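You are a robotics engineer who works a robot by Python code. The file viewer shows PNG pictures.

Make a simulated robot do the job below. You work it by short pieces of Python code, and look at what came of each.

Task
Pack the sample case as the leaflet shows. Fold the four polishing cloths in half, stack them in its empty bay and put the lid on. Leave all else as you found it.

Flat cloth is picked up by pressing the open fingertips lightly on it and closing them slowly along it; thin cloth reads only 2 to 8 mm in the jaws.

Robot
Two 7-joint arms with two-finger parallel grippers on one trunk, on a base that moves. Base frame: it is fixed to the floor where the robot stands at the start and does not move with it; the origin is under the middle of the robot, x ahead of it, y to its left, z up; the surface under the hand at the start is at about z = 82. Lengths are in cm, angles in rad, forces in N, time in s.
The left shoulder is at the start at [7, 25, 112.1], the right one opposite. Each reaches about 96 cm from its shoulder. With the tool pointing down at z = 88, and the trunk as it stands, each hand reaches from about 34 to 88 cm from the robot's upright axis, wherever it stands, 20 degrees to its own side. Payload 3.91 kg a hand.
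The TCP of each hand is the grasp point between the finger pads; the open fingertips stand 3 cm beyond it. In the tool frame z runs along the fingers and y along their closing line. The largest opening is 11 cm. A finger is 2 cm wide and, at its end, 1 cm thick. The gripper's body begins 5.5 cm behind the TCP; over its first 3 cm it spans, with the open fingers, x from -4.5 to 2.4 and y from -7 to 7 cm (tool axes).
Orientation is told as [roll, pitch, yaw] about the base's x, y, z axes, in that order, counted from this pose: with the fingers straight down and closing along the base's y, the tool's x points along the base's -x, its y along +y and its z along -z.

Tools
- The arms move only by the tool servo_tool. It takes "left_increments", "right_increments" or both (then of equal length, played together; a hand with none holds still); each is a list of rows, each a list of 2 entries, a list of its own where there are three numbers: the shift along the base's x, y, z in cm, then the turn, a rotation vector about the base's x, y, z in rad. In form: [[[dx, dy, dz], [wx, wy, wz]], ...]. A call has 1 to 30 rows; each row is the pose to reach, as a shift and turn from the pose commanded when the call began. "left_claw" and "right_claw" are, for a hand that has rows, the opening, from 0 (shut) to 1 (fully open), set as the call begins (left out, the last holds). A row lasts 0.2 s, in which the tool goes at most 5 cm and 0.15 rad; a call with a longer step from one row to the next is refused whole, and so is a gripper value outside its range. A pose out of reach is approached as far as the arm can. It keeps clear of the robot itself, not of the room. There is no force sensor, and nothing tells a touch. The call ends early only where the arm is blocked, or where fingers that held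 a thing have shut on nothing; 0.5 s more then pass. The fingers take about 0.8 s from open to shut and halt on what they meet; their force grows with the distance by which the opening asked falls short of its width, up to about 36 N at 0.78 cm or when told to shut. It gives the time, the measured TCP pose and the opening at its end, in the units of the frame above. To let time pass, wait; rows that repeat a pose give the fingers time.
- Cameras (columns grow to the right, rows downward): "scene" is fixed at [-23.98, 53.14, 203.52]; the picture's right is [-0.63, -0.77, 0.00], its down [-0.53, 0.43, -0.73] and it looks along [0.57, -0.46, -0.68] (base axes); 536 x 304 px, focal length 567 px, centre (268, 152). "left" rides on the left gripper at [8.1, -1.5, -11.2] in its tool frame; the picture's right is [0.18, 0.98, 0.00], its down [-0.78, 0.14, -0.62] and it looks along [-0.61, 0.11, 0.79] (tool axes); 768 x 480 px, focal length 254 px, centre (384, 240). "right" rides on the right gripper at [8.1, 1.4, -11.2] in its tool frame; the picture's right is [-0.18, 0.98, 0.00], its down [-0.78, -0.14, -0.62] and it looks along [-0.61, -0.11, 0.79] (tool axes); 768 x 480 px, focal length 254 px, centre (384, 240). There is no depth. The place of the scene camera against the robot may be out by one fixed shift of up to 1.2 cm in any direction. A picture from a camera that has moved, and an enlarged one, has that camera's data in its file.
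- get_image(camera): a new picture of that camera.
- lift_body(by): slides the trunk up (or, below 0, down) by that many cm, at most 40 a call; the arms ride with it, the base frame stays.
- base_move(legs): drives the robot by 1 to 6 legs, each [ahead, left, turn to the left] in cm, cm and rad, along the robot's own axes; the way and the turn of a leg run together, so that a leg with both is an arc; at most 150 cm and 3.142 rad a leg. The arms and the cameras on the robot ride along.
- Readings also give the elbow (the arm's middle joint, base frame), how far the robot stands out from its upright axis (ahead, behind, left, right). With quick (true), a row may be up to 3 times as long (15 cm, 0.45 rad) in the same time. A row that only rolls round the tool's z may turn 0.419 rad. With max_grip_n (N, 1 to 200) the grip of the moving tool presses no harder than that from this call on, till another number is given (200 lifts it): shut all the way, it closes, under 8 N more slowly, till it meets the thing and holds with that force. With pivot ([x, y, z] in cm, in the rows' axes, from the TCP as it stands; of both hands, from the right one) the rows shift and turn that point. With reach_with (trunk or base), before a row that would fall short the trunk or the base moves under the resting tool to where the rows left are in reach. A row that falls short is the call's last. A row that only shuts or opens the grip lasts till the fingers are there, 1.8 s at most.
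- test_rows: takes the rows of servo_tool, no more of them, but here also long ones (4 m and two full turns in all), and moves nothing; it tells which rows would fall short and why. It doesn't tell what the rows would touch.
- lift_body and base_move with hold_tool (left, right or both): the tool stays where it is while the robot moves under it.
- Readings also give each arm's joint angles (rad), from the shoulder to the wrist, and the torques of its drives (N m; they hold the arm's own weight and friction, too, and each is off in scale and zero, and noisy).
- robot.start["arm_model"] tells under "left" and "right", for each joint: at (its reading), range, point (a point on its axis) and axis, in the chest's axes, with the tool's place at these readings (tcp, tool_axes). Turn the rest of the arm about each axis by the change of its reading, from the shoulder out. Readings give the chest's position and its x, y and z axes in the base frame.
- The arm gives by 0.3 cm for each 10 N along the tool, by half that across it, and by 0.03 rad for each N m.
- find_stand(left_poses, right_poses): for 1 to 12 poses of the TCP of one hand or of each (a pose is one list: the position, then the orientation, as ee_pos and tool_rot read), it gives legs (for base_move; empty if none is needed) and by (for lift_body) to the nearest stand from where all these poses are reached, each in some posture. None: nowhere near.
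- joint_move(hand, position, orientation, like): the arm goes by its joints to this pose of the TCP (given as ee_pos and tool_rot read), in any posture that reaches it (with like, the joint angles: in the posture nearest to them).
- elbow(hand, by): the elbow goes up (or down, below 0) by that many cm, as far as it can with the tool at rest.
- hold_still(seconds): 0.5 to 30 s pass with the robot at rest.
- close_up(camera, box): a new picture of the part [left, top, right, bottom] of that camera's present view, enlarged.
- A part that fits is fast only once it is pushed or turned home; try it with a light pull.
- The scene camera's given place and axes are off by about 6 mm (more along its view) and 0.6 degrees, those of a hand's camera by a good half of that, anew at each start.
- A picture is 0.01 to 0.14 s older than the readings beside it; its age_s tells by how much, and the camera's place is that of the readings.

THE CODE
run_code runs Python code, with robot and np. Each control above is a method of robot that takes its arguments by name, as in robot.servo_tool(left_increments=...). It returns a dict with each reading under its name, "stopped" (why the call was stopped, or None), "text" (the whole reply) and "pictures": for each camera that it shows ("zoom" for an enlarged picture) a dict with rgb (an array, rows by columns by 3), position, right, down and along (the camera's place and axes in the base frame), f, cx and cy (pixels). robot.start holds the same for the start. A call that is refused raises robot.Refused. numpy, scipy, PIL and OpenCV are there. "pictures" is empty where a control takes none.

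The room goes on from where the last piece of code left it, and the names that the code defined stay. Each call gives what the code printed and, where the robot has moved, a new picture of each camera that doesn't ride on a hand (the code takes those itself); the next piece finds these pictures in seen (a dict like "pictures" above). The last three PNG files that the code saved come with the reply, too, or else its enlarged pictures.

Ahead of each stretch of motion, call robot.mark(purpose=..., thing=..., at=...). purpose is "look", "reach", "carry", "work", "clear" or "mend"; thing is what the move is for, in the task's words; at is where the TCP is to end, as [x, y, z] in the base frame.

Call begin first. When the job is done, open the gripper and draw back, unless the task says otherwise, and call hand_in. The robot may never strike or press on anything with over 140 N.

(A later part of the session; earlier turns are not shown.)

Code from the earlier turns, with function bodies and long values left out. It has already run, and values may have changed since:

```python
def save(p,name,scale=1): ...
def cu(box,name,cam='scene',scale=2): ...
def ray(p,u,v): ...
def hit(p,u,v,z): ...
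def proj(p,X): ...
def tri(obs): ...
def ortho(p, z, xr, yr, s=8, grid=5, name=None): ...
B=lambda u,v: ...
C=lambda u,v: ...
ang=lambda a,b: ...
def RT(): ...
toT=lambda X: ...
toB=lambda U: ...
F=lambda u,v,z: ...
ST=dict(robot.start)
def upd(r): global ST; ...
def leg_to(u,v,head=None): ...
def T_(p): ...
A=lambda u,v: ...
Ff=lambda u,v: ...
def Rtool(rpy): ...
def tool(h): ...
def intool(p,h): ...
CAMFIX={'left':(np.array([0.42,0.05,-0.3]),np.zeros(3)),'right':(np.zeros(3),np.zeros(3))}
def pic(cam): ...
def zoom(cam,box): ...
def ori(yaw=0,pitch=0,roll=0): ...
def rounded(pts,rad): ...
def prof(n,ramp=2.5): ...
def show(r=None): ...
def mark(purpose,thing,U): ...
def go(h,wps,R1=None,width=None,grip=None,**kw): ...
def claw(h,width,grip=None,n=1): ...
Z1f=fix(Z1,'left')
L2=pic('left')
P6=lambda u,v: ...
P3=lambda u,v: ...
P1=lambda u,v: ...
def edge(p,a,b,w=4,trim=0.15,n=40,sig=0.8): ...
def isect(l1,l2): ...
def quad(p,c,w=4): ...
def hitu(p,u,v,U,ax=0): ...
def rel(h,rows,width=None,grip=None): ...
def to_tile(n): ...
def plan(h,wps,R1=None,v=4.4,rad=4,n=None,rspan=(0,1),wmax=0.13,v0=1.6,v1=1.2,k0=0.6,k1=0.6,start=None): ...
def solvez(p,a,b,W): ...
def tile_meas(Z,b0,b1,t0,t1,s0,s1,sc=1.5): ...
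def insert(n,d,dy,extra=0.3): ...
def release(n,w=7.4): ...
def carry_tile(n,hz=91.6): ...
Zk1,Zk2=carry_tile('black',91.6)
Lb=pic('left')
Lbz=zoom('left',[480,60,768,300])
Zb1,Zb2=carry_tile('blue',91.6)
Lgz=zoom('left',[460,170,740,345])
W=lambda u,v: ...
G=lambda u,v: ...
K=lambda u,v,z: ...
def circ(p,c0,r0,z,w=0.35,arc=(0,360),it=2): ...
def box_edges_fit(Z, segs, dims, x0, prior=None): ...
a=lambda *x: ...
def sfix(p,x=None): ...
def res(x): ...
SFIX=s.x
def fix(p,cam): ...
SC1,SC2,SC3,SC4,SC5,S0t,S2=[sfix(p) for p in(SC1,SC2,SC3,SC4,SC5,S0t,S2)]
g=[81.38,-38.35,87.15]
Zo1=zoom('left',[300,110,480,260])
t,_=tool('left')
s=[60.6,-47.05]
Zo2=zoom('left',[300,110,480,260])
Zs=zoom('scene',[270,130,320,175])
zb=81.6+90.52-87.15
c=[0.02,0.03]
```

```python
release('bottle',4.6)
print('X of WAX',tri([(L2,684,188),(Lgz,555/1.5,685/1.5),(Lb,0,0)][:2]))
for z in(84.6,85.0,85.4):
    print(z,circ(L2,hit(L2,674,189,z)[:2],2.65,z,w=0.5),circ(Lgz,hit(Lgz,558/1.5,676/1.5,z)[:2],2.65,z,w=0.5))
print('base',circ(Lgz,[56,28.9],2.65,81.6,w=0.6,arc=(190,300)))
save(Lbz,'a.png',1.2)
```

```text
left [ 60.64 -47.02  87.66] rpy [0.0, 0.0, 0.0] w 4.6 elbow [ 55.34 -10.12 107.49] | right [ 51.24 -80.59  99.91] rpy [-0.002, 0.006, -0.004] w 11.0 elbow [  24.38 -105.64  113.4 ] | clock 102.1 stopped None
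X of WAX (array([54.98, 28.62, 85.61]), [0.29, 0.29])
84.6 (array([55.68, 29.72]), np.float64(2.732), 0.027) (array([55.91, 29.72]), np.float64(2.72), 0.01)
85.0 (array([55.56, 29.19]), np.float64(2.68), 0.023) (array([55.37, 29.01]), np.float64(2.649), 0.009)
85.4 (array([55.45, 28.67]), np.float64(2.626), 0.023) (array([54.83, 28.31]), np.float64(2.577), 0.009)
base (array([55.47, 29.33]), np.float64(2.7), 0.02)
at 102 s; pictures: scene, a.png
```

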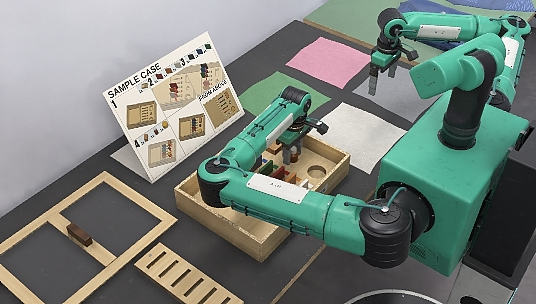

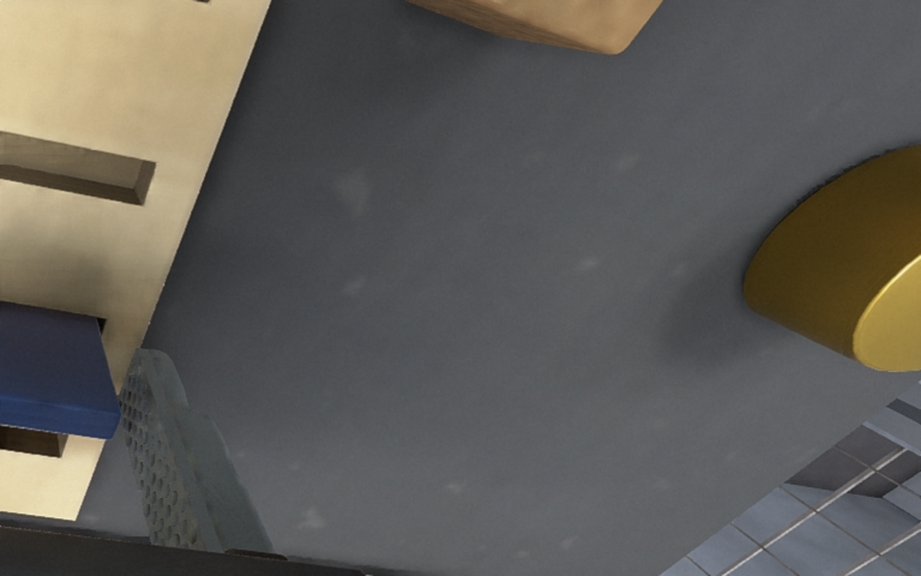

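```python
t,_=tool('left');g=[55.55,29.3,90.0]
mark('reach','wax tin',[55.55,29.3,86.85])
go('left',[[t[0],t[1],96],[g[0],g[1],95],g],ori(0),width=7.6,rad=[3.5,5])
Zt0=zoom('left',[290,100,490,270]);save(Zt0,'a.png',1.2);Lt=pic('left');save(Lt,'l.png')
for z in(84.6,84.85,85.1):print(z,circ(Zt0,g[:2],2.7,z,w=0.6,arc=(-70,70)),circ(Zt0,g[:2],2.7,z,w=0.5,arc=(0,360)))
print('base',circ(Zt0,g[:2],2.7,81.6,w=0.45,arc=(130,230)))
SC6=zoom('scene',[0,160,190,304]);save(zoom('scene',[215,115,355,220]),'b.png',2)
```

```text
left [55.53 29.26 90.08] rpy [0.002, 0.002, -0.002] w 7.58 elbow [ 18.81  23.43 111.7 ] | right [ 51.24 -80.4   99.96] rpy [-0.004, 0.005, -0.004] w 11.0 elbow [  24.48 -105.56  113.2 ] | clock 107.5 stopped None
84.6 (array([56.  , 29.31]), np.float64(2.757), 0.0) (array([56.03, 29.32]), np.float64(2.739), 0.009)
84.85 (array([55.87, 29.29]), np.float64(2.715), 0.002) (array([55.89, 29.29]), np.float64(2.699), 0.01)
85.1 (array([55.74, 29.27]), np.float64(2.675), 0.003) (array([55.76, 29.27]), np.float64(2.659), 0.009)
base (array([55.9 , 29.28]), np.float64(2.727), 0.002)
at 108 s; pictures: scene, a.png, l.png, b.png
```

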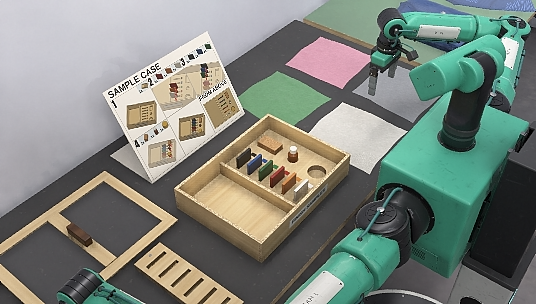

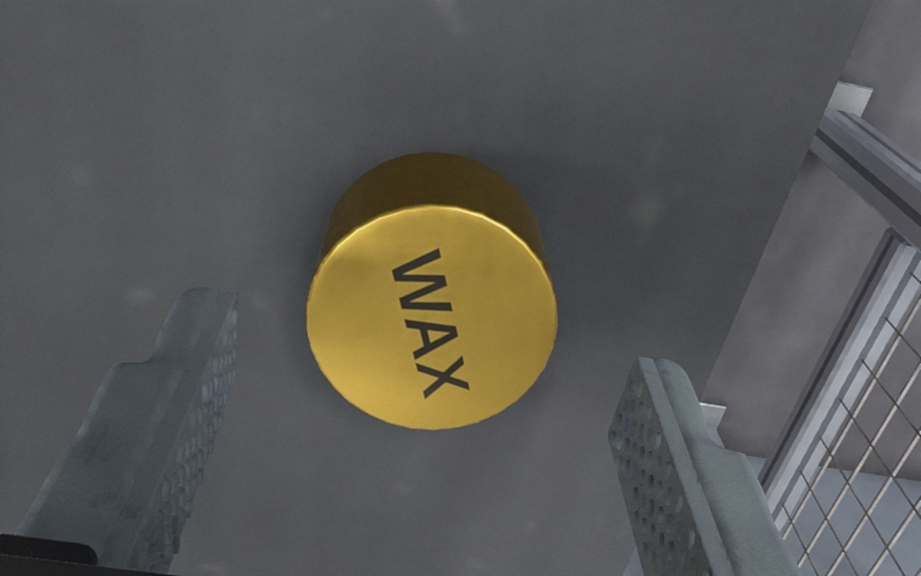

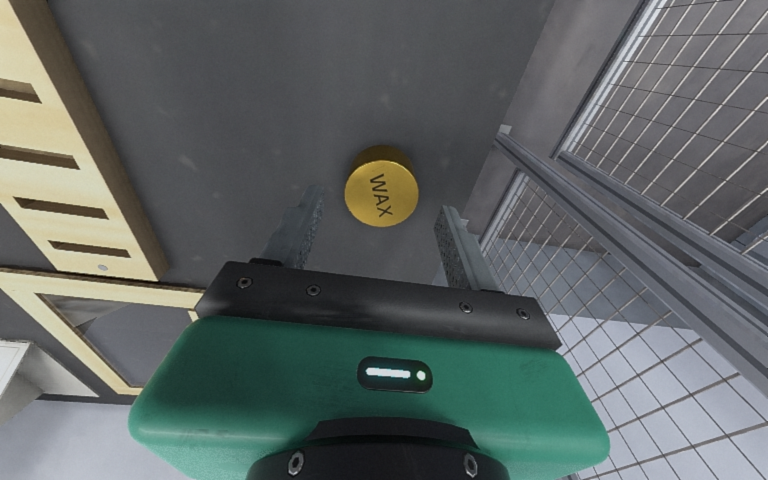

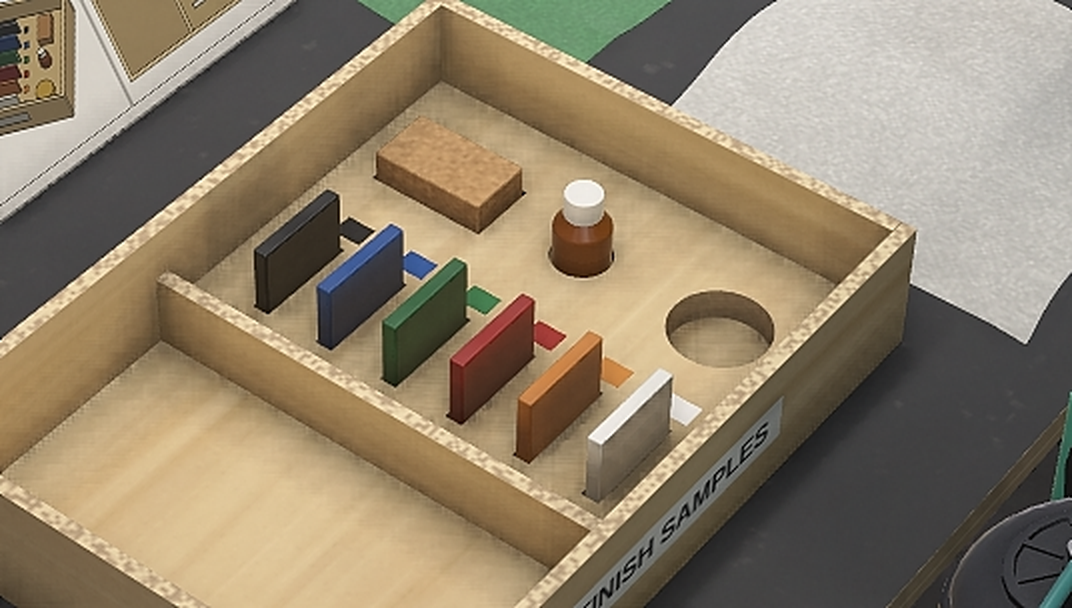

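```python
g=[55.89,29.29,86.85]
go('left',[[g[0],g[1],88.8],g],ori(0),rad=1,v=2.0)
claw('left',0,grip=22)
Zt1=zoom('left',[290,100,490,270]);save(Zt1,'b.png',1.0)
t,_=tool('left');s=[51.75,-46.98];tz=t[2]
mark('carry','wax tin',s+[87.6])
go('left',[[t[0],t[1],97.3],s+[97.3],s+[90.1]],ori(0),rad=[7,4.5],v=4.7)
Zt2=zoom('left',[290,100,490,270]);save(Zt2,'a.png',1.5);Zs=zoom('scene',[290,150,340,195]);save(Zs,'c.png',2)
```

```text
left [55.86 29.31 86.77] rpy [0.0, 0.002, 0.0] w 7.58 elbow [ 19.52  23.39 111.29] | right [ 51.24 -80.39  99.97] rpy [-0.004, 0.005, -0.004] w 11.0 elbow [  24.48 -105.56  113.2 ] | clock 108.4 stopped None
left [55.86 29.28 86.82] rpy [0.002, 0.0, 0.0] w 5.25 elbow [ 19.41  23.41 111.3 ] | right [ 51.24 -80.4   99.96] rpy [-0.004, 0.005, -0.004] w 11.0 elbow [  24.48 -105.56  113.2 ] | clock 109.7 stopped None
left [ 51.8 -46.9  90.1] rpy [0.002, -0.002, 0.0] w 5.25 elbow [ 55.14 -10.07 106.01] | right [ 51.25 -80.59  99.92] rpy [-0.002, 0.005, -0.004] w 11.0 elbow [  24.48 -105.56  113.2 ] | clock 115.1 stopped None
at 115 s; pictures: scene, b.png, a.png, c.png
```

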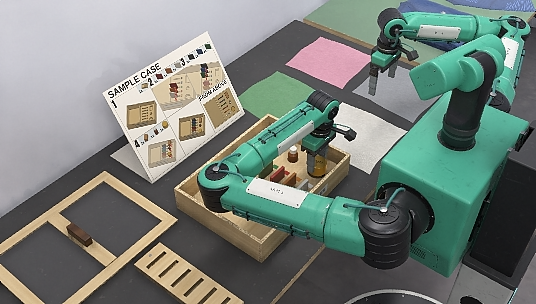

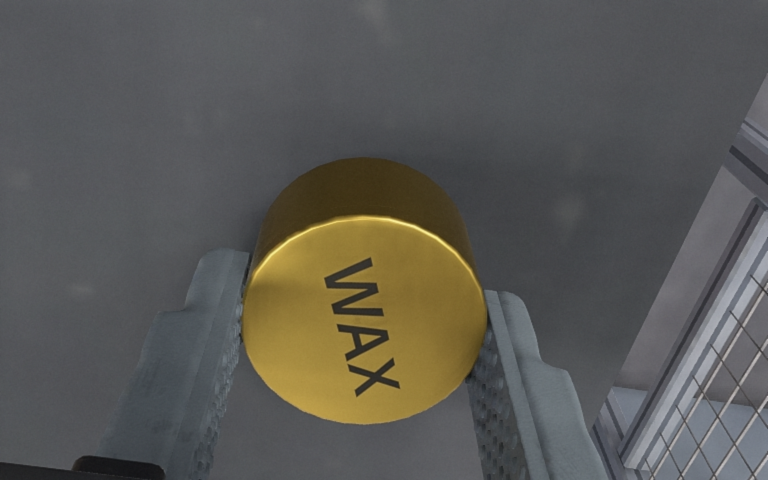

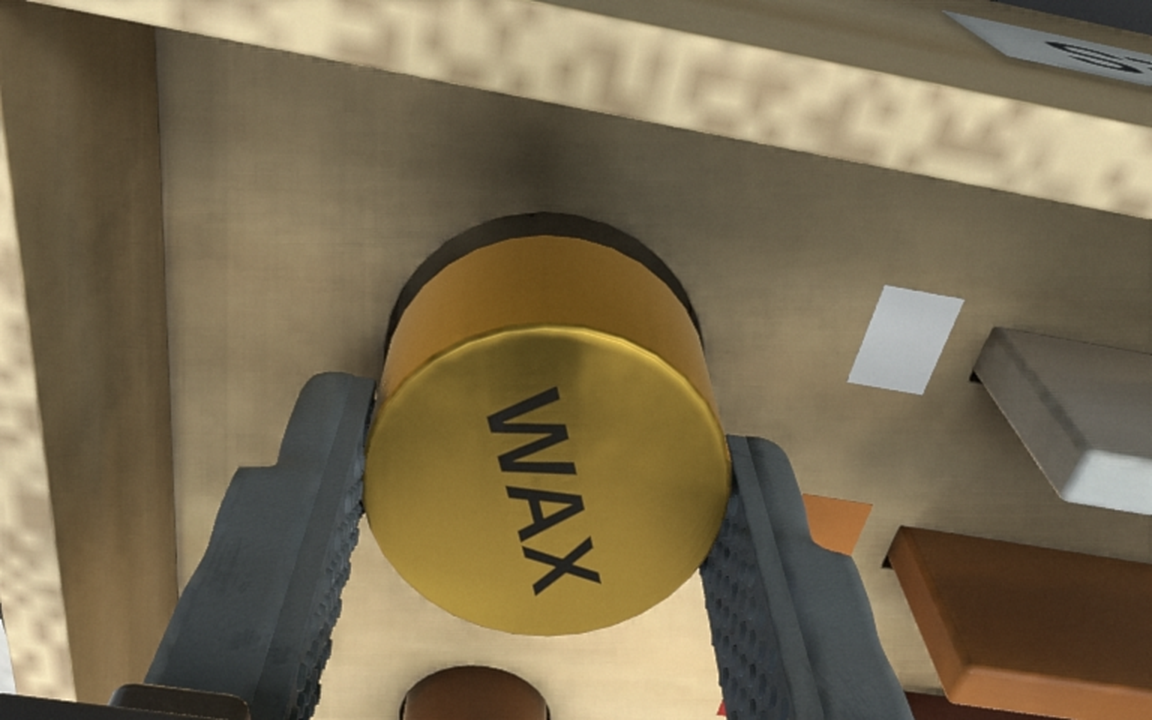

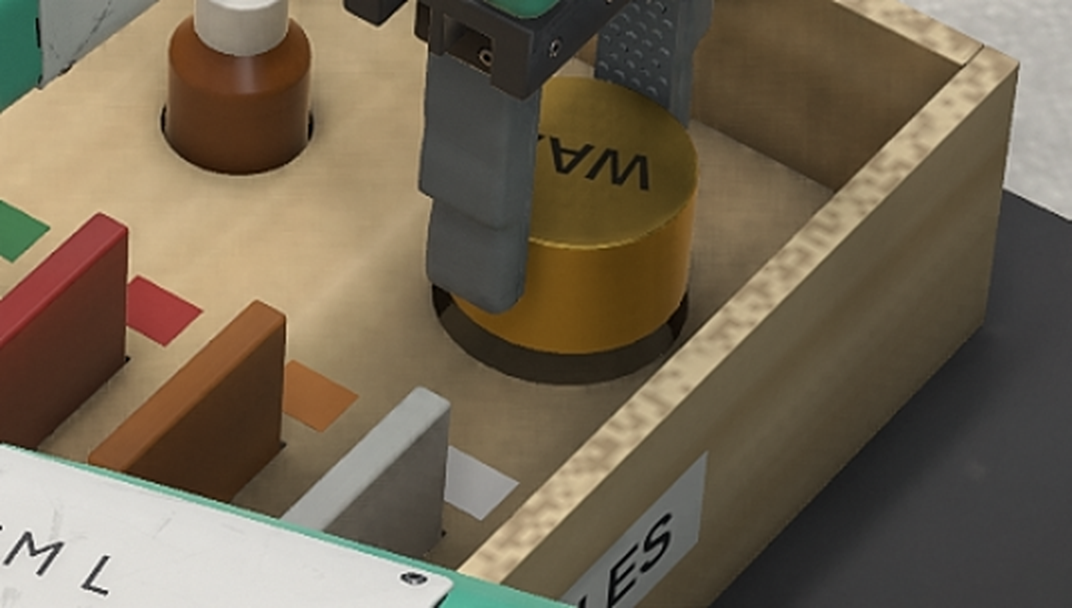

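```python
zb=81.6+90.1-86.82
print('hole',circ(Zt2,[51.73,-46.95],2.81,84.2,w=0.15,arc=(125,235)))
for z in (zb,zb+0.15):
  print('base',circ(Zt2,hit(Zt2,548/1.5,235/1.5,z)[:2]+[2.7,0],2.7,z,w=0.12,arc=(125,235)))
  print('top',circ(Zt2,hit(Zt2,549/1.5,490/1.5,z+3.2)[:2],2.7,z+3.2,w=0.3,arc=(-65,65)))
print('scene hole',circ(Zs,hit(Zs,561/2,292/2,84.2)[:2],2.81,84.2,w=0.2,arc=(55,235)))
for z in (zb,zb+0.15):print('base',circ(Zs,hit(Zs,565/2,268/2,z)[:2],2.7,z,w=0.2,arc=(95,215)),'top',circ(Zs,hit(Zs,572/2,162/2,z+3.2)[:2],2.7,z+3.2,w=0.2,arc=(130,360)))
```

```text
hole (array([ 51.79, -46.92]), np.float64(2.795), 0.007)
base (array([ 51.17, -47.32]), np.float64(2.249), 0.055)
top (array([ 51.9 , -46.86]), np.float64(2.718), 0.002)
base (array([ 52.27, -46.99]), np.float64(3.174), 0.044)
top (array([ 51.8 , -46.87]), np.float64(2.688), 0.002)
scene hole (array([ 51.83, -47.19]), np.float64(2.824), 0.01)
base (array([ 51.88, -47.38]), np.float64(2.695), 0.01) top (array([ 51.87, -47.36]), np.float64(2.688), 0.034)
base (array([ 51.8 , -47.25]), np.float64(2.692), 0.009) top (array([ 51.79, -47.22]), np.float64(2.686), 0.034)
at 115 s; pictures: none, as the robot has not moved
```

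```python
c=[-0.02,-0.02];mark('carry','wax tin',tool('left')[0]+np.array(c+[-2.6]))
rel('left',[c+[-z] for z in(0.4,0.75,1.1,1.6,2.2,2.6)])
save(zoom('left',[290,100,490,270]),'a.png',1.2);save(zoom('scene',[290,150,340,195]),'b.png',2)
```

```text
left [ 51.76 -46.95  87.64] rpy [-0.001, -0.002, 0.0] w 5.25 elbow [ 54.97  -9.94 104.99] | right [ 51.23 -80.6   99.93] rpy [-0.002, 0.005, -0.004] w 11.0 elbow [  24.48 -105.56  113.2 ] | clock 116.6 stopped None
at 117 s; pictures: scene, a.png, b.png
```

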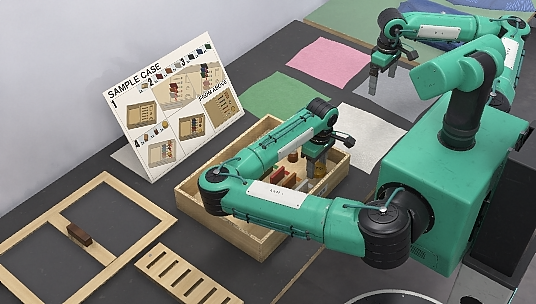

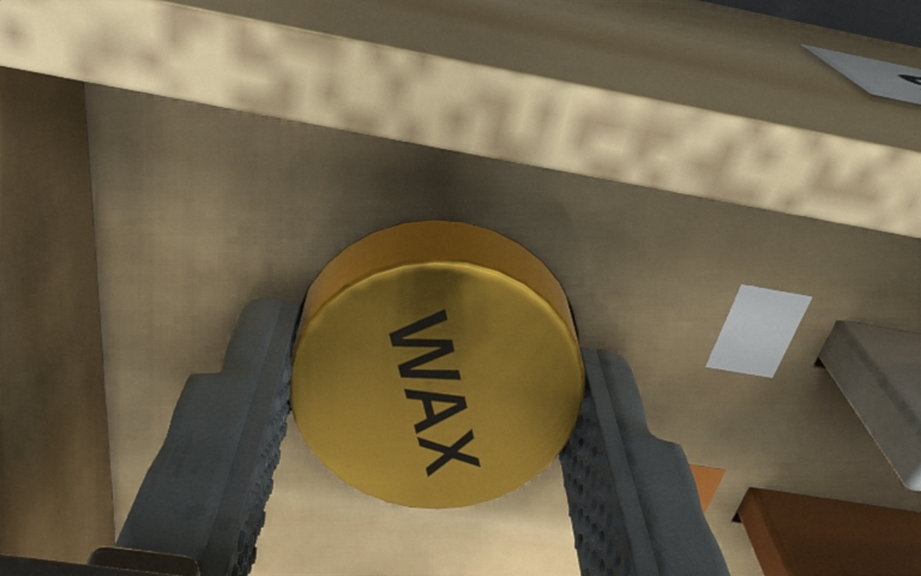

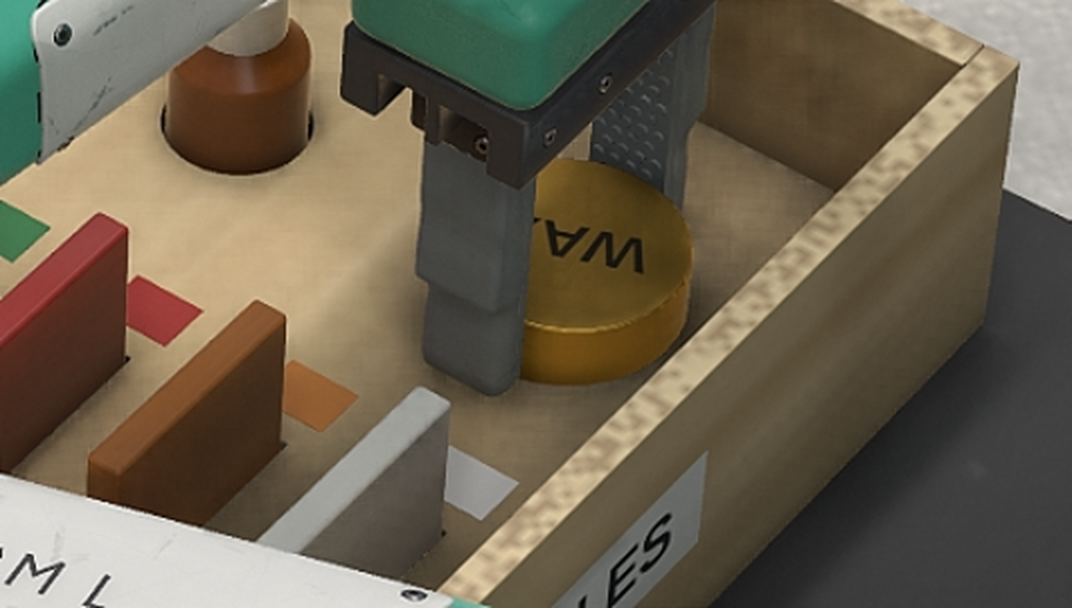

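```python
release('wax tin',6.8)
Rc=pic('right');SCc=zoom('scene',[225,25,435,185])
ortho(SC2,81.8,(32,102),(-122,-48),s=12,grid=5,name='a.png')
ortho(Rc,82.2,(32,102),(-122,-48),s=12,grid=5,name='b.png')
Zca=sfix(T_(robot.start['pictures']['scene']))
ortho(Zca,81.8,(32,102),(-122,-48),s=12,grid=5,name='c.png')
```

```text
left [ 51.71 -46.91  87.64] rpy [-0.001, 0.0, 0.0] w 6.74 elbow [ 54.98  -9.82 105.01] | right [ 51.23 -80.56  99.92] rpy [-0.002, 0.005, -0.004] w 11.0 elbow [  24.48 -105.56  113.2 ] | clock 117.4 stopped None
at 117 s; pictures: scene, a.png, b.png, c.png
```

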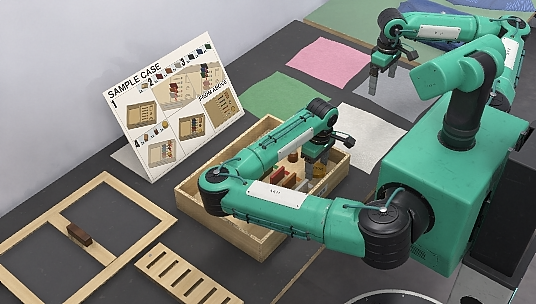

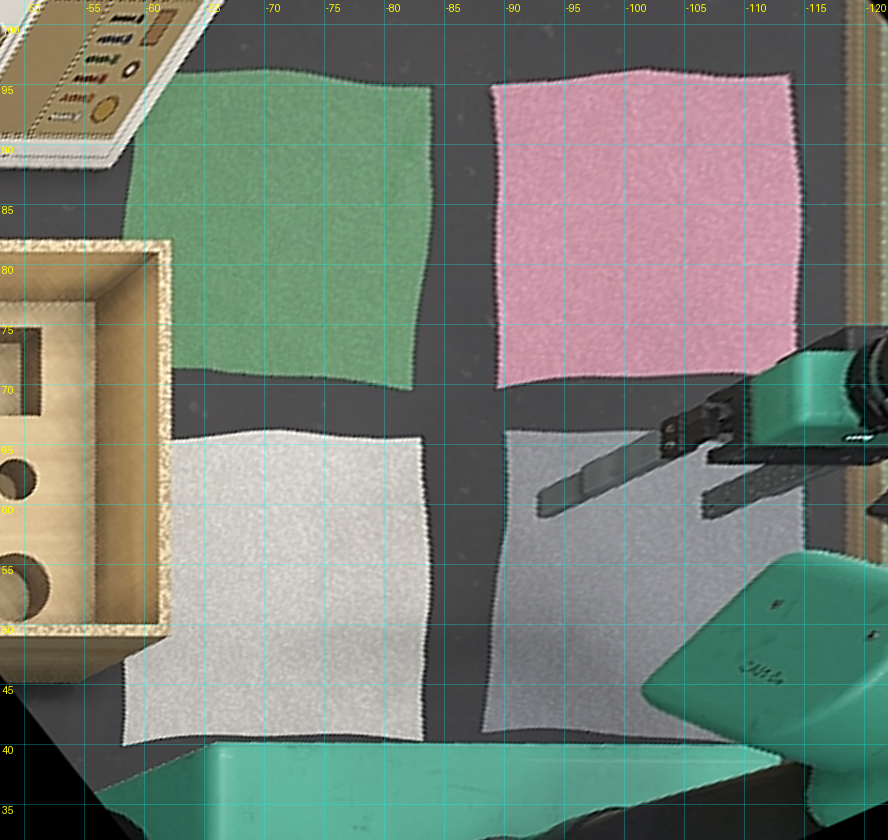

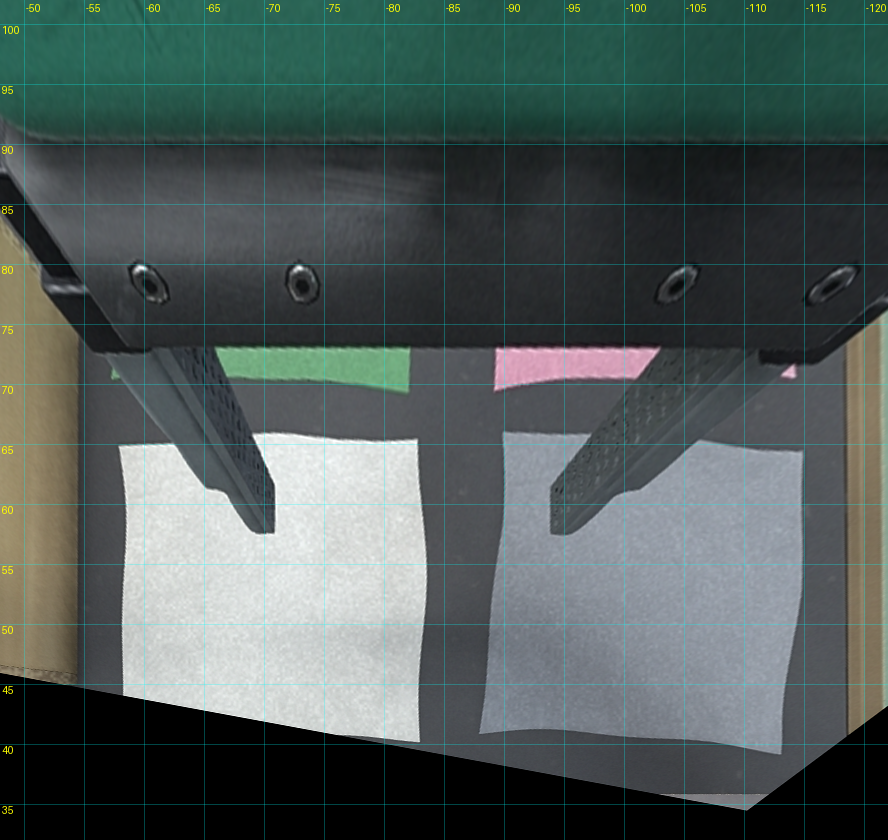

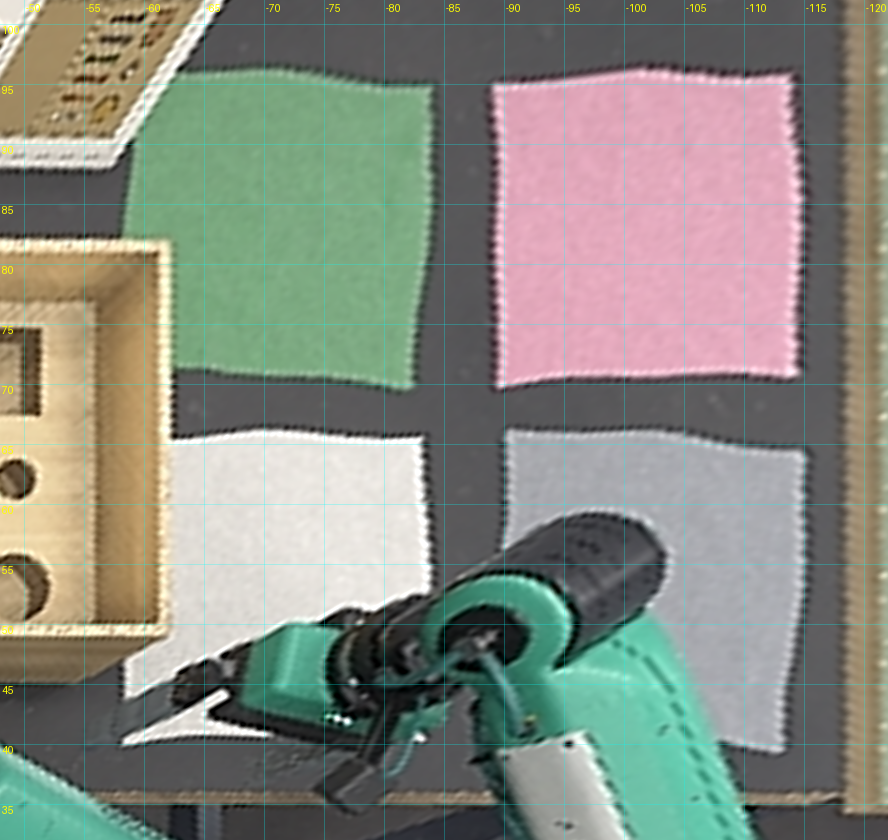

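```python
Zq=zoom('right',[260,160,510,260]);save(Zq,'a.png',1.5)
for z in(86.0,86.3,86.6):print('divider',z,hit(Zb2,710/1.5,686/1.5,z),hit(Z1f,901/1.5,100/1.5,z),hit(Z1f,935/1.5,106/1.5,z),hit(Zk2,993/1.5,0,z),hit(Zk2,1047/1.5,0,z))
print('divider foot',hit(Zk2,924/1.5,0,84.2),hit(SC1,461/2.5,316/2.5,82.1),hit(SC1,772/2.5,497/2.5,82.1),'floor FL',hit(SC1,338/2.5,421/2.5,82.1))
```

```text
divider 86.0 [ 75.69 -30.67  86.  ] [ 46.77 -30.72  86.  ] [ 46.76 -29.78  86.  ] [ 64.02 -30.64  86.  ] [ 63.87 -29.81  86.  ]
divider 86.3 [ 75.38 -30.79  86.3 ] [ 46.72 -30.78  86.3 ] [ 46.71 -29.85  86.3 ] [ 63.99 -30.76  86.3 ] [ 63.85 -29.95  86.3 ]
divider 86.6 [ 75.08 -30.92  86.6 ] [ 46.66 -30.85  86.6 ] [ 46.65 -29.93  86.6 ] [ 63.96 -30.89  86.6 ] [ 63.82 -30.09  86.6 ]
divider foot [ 64.37 -31.05  84.2 ] [ 75.45 -30.18  82.1 ] [ 50.14 -30.3   82.1 ] floor FL [ 75.3  -18.43  82.1 ]
at 117 s; pictures: a.png
```

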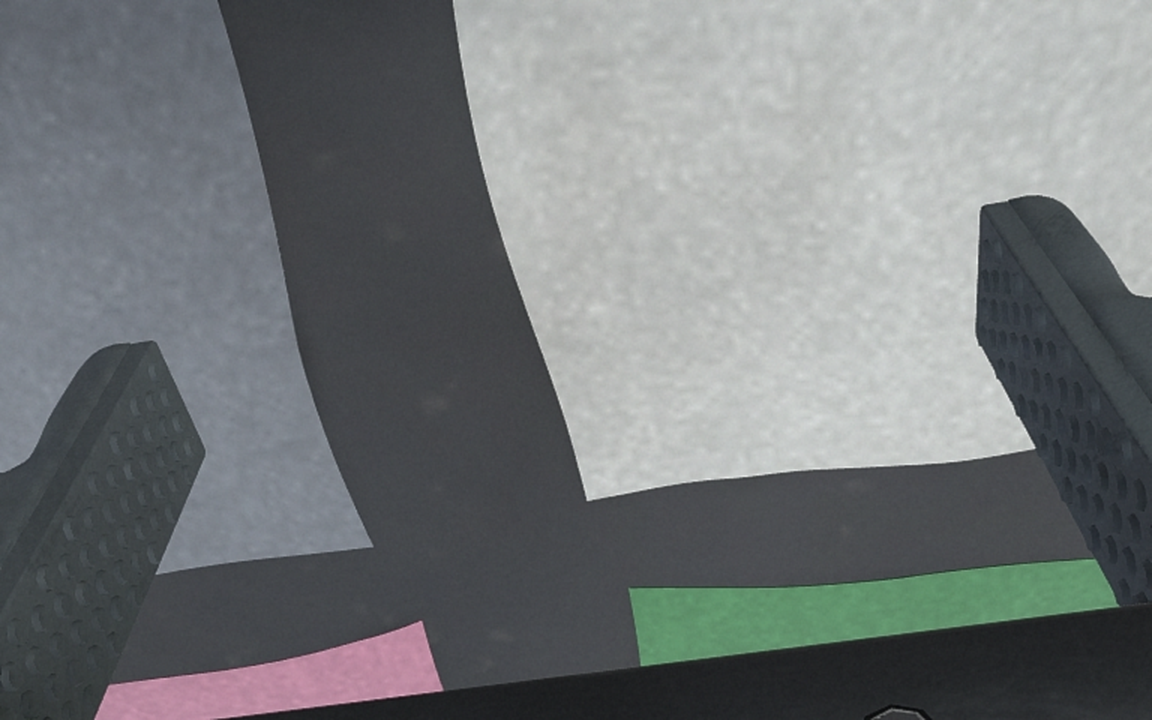

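```python
q=intool(Zq,'right');P=np.array([hit(q,u/1.5,v/1.5,3) for u,v in[(155,341),(206,453),(981,206),(976,338)]]);print(P,P.mean(0))
def plan2(wl,wr,Rl=None,Rr=None,kl={},kr={},**kw):
    kl={**kw,**kl};kr={**kw,**kr}
    n=max(len(plan('left',wl,Rl,**kl)),len(plan('right',wr,Rr,**kr)))
    kl['n']=n;kr['n']=n
    return plan('left',wl,Rl,**kl),plan('right',wr,Rr,**kr)
def go2(wl,wr,Rl=None,Rr=None,width=None,grip=None,test=False,**kw):
    a,b=plan2(wl,wr,Rl,Rr,**kw);assert len(a)<=30,len(a)
    if test:
        print(robot.test_rows(left_increments=a,right_increments=b)['text']);return
    k={}
    if width is not None:k['left_claw']=k['right_claw']=width/11
    if grip is not None:k['max_grip_n']=grip
    r=upd(robot.servo_tool(left_increments=a,right_increments=b,**k));show()
    if r['stopped']:print(r['text'])
    return r
tl,_=tool('left');tr,_=tool('right')
wl=[[tl[0],tl[1],95.5],[44,-58,95.5],[43.4,-70.7,93],[43.4,-70.7,85]];wr=[[63,-70.7,95],[63,-70.7,85]]
go2(wl,wr,ori(),ori(),test=True)
wl2=wl+[[43.4,-70.7,104],[50.8,-26,104],[50.8,-17,86]];wr2=wr+[[63,-70.7,104],[70.4,-26,104],[70.4,-17,86]]
a=[[toB(np.array(p)-tl).tolist(),[0,0,0]] for p in wl2[2:]];b=[[toB(np.array(p)-tr).tolist(),[0,0,0]] for p in wr2]
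print(robot.test_rows(left_increments=a,right_increments=b)['text'])
```

```text
[[ 0.97 -5.74  3.  ]
 [-0.98 -5.75  3.  ]
 [ 0.97  5.54  3.  ]
 [-1.01  5.54  3.  ]] [-0.01 -0.1   3.  ]
every row is in reach
right hand would fall short: row 5 (row 5: joint 2 at its end (1 is at the shoulder); short by 0.6 cm and 0.0 rad; no clear posture reaches the last pose from here; it does with the base 0.0 cm ahead and 10.0 to the left; it does with the tool turned by [0.506, 0.122, 0.0] rad about the base axes; with reach_with the robot looks for a place from which the rows are in reach)
at 117 s; pictures: scene
```

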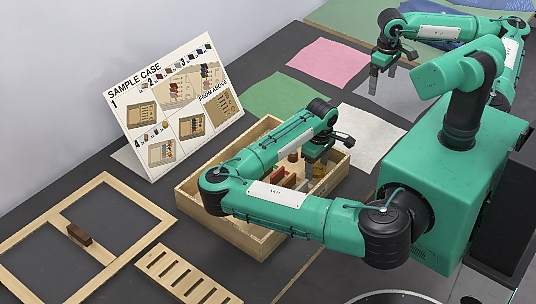

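```python
CAMFIX['left']=(np.array([0.76,0.05,-0.74]),np.zeros(3));CAMFIX['right']=(np.array([0,0.1,0.]),np.zeros(3))
SFIX=SFIX+np.array([-0.34,0,0.44,0,0,0])
tl,_=tool('left');tr,_=tool('right')
mark('reach','white polishing cloth',[43.3,-70.65,85])
a,b=plan2([[tl[0],tl[1],95.5],[44.5,-59,95.5],[43.3,-70.65,93.5],[43.3,-70.65,89]],[[62.6,-70.65,96],[62.6,-70.65,89]],ori(),ori(),kl=dict(rad=[3,5,3]),kr=dict(rad=5))
# the left fingers narrow only once they are clear of the tin
k=3
r=upd(robot.servo_tool(left_increments=a,right_increments=b,right_claw=4.2/11));show()
Lh=pic('left');Rh=pic('right')
ortho(Lh,82.2,(34,72),(-88,-53),s=20,grid=5,name='a.png');ortho(Rh,82.2,(34,72),(-88,-53),s=20,grid=5,name='b.png')
```

```text
left [ 43.31 -70.67  88.82] rpy [0.0, 0.0, 0.0] w 6.76 elbow [ 51.59 -34.38 107.1 ] | right [ 62.5  -70.54  89.11] rpy [0.003, 0.0, -0.005] w 4.2 elbow [ 38.91 -99.21 110.6 ] | clock 120.5 stopped None
at 121 s; pictures: scene, a.png, b.png
```

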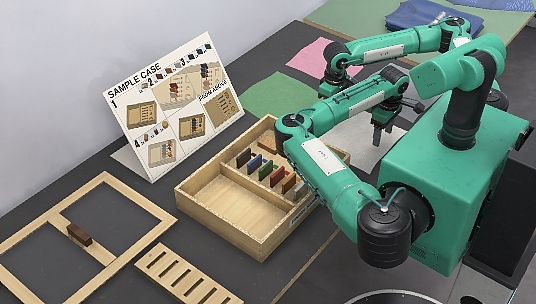

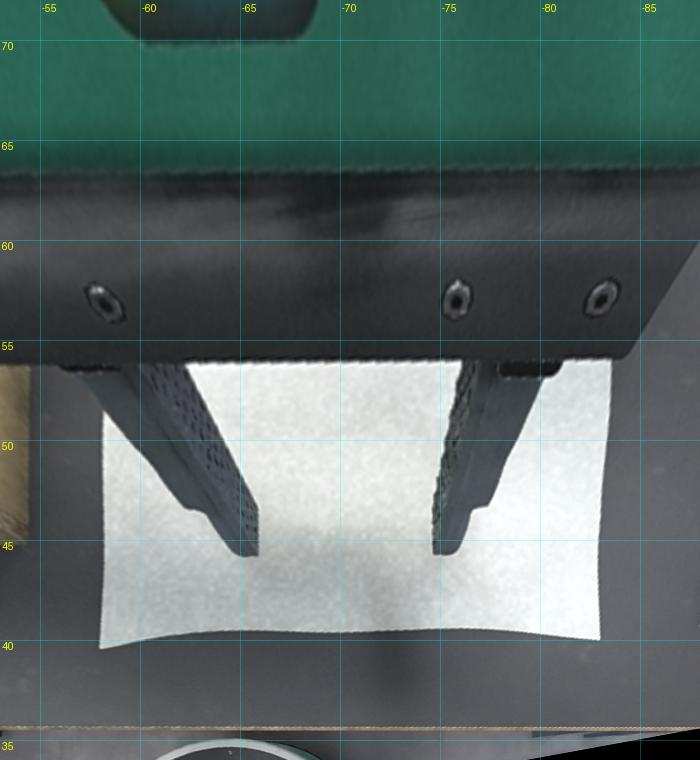

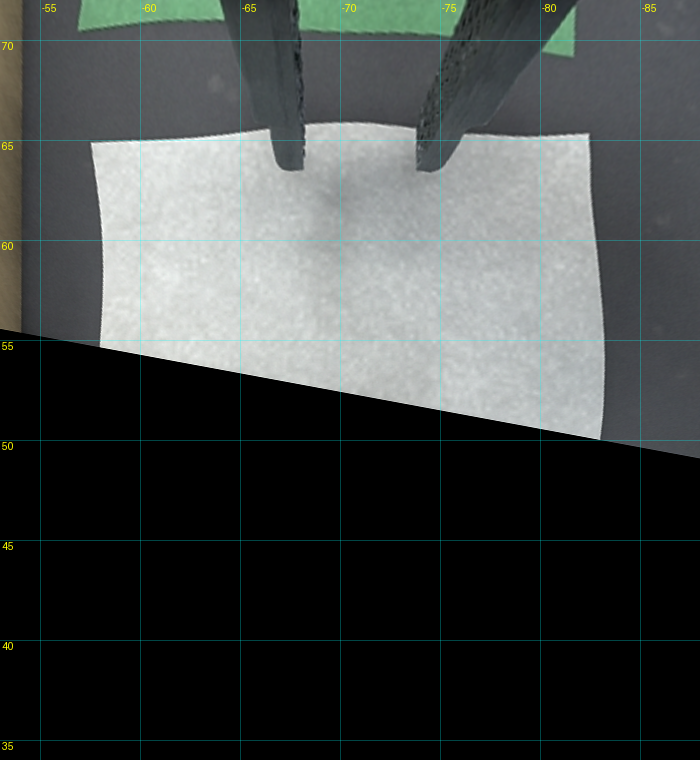

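```python
go2([[43.2,-70.55,87],[43.2,-70.55,84.95]],[[62.9,-70.25,87],[62.9,-70.25,84.95]],ori(),ori(),width=4.2,rad=1,v=1.5,v1=0.4)
print(ST['left_joint torques'],ST['right_joint torques'])
save(zoom('left',[290,100,490,270]),'a.png',1.0);save(zoom('right',[280,100,480,270]),'b.png',1.0)
```

```text
left [ 43.16 -70.56  85.16] rpy [-0.003, -0.002, 0.0] w 4.07 elbow [ 51.31 -34.22 105.09] | right [ 62.9  -70.28  85.06] rpy [-0.0, -0.004, 0.005] w 4.2 elbow [ 39.47 -98.69 108.9 ] | clock 121.8 stopped None
[16.13, -2.0, 8.09, 1.77, 0.19, -0.1, -0.03] [17.38, 2.54, 7.8, 0.48, 0.02, -0.12, -0.01]
at 122 s; pictures: scene, a.png, b.png
```

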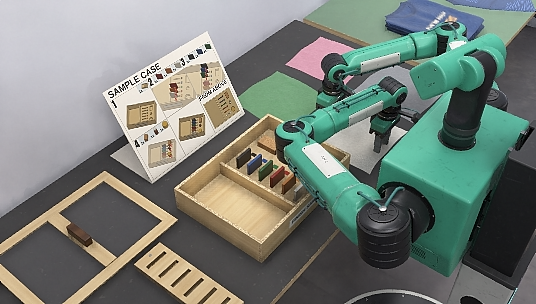

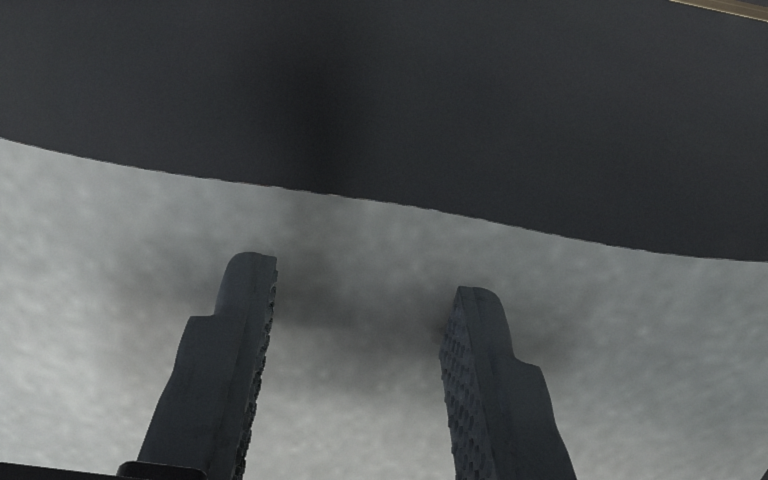

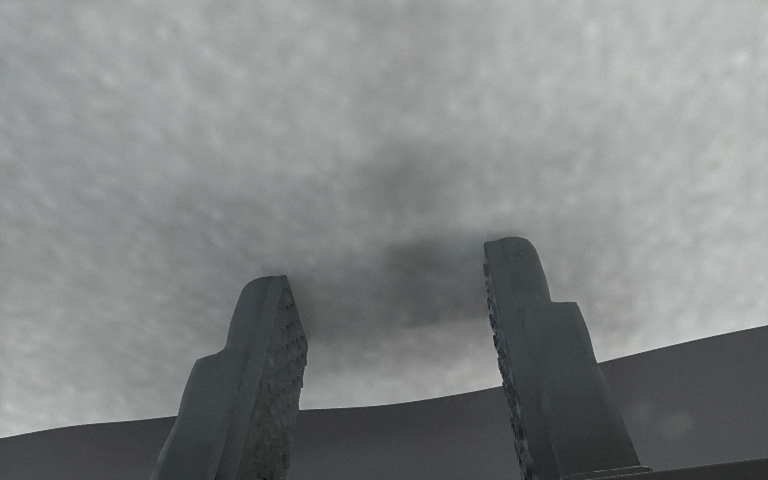

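```python
Z0=[[0,0,0],[0,0,0]]
def claw2(width,grip=None,n=1):
    k={} if grip is None else dict(max_grip_n=grip)
    r=upd(robot.servo_tool(left_increments=[Z0]*n,right_increments=[Z0]*n,left_claw=width/11,right_claw=width/11,**k));show()
    if r['stopped']:print(r['text'])
    return r
mark('work','white polishing cloth',tool('left')[0])
claw2(0,grip=7.5)
save(zoom('left',[240,90,540,280]),'a.png',1.0);save(zoom('right',[230,90,530,280]),'b.png',1.0)
```

```text
left [ 43.19 -70.57  85.16] rpy [-0.002, -0.002, -0.006] w 0.19 elbow [ 51.33 -34.32 105.1 ] | right [ 62.87 -70.24  85.06] rpy [0.0, -0.002, 0.008] w 0.21 elbow [ 39.47 -98.69 108.9 ] | clock 124.7 stopped None
at 125 s; pictures: scene, a.png, b.png
```

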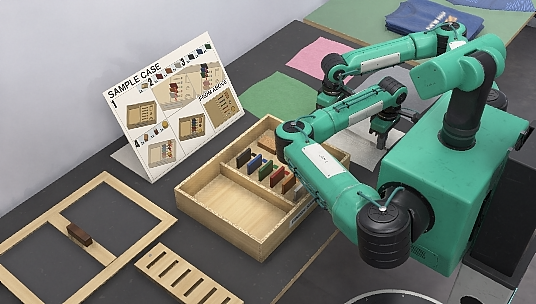

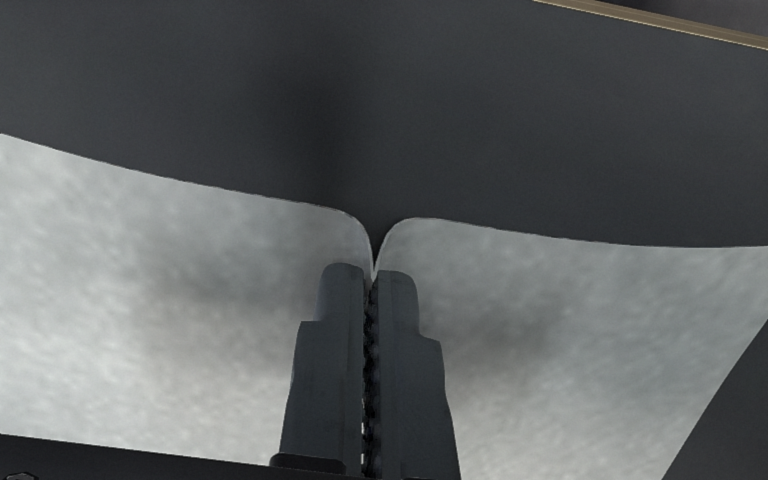

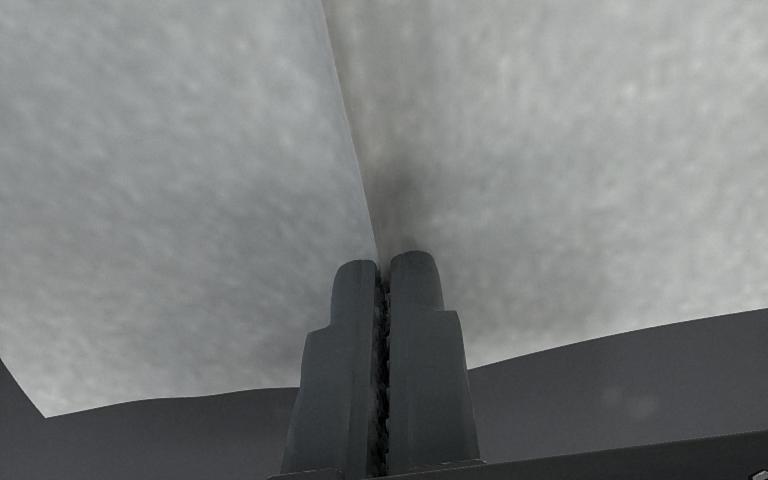

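```python
tl,_=tool('left');tr,_=tool('right')
mark('work','white polishing cloth',[tl[0]+1.5,tl[1],105])
go2([[tl[0],tl[1],95],[tl[0]+1.5,tl[1],105.2]],[[tr[0],tr[1],94.9],[tr[0]+1.5,tr[1],105.1]],grip=20,v=2.8,v0=0.8,v1=0.8)
save(pic('left'),'a.png');save(pic('right'),'b.png');save(zoom('scene',[290,70,440,190]),'c.png',2)
```

```text
left [ 44.74 -70.51 105.05] rpy [0.003, -0.004, -0.006] w 0.19 elbow [ 51.05 -34.06 120.51] | right [ 64.35 -70.22 105.02] rpy [-0.005, 0.0, 0.005] w 0.19 elbow [ 40.52 -97.61 116.81] | clock 127.0 stopped None
at 128 s; pictures: scene, a.png, b.png, c.png
```

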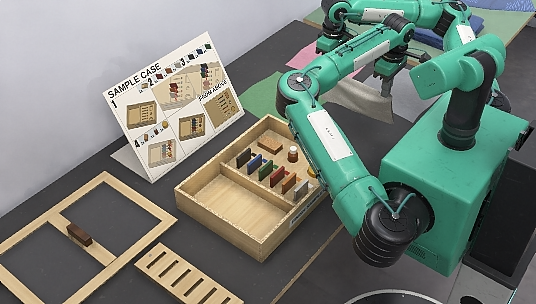

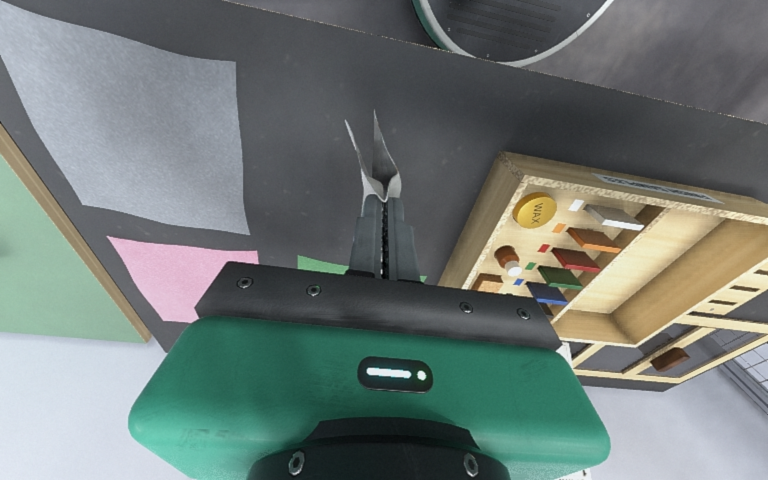

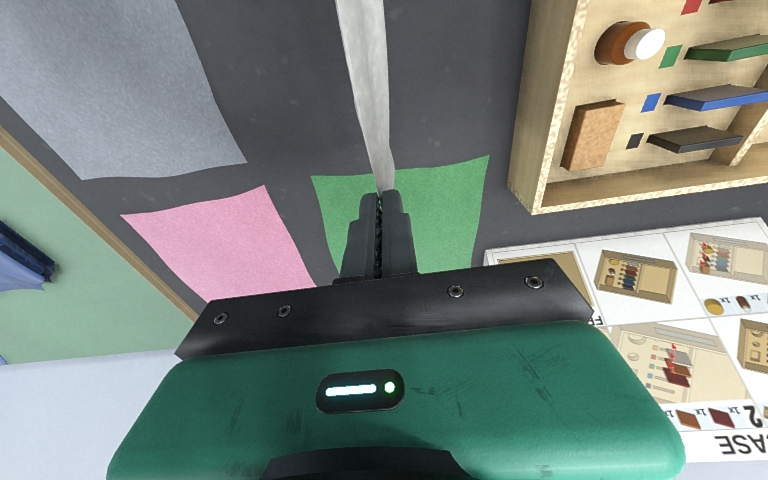

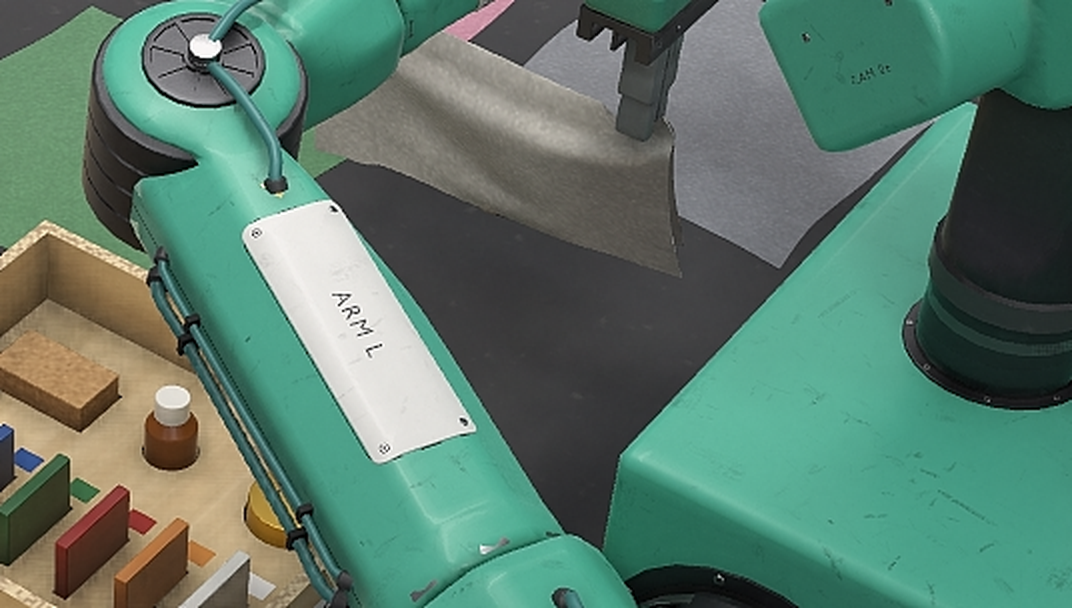

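```python
Za_=zoom('left',[320,95,440,215]);save(Za_,'a.png',1.5);Zs=zoom('scene',[320,70,410,130]);save(Zs,'b.png',2)
Lp=pic('left');Rp=pic('right');Rup=Rp
ortho(Rp,82.2,(60,102),(-122,-48),s=12,grid=5,name='c.png')
```

```text
at 128 s; pictures: a.png, b.png, c.png
```

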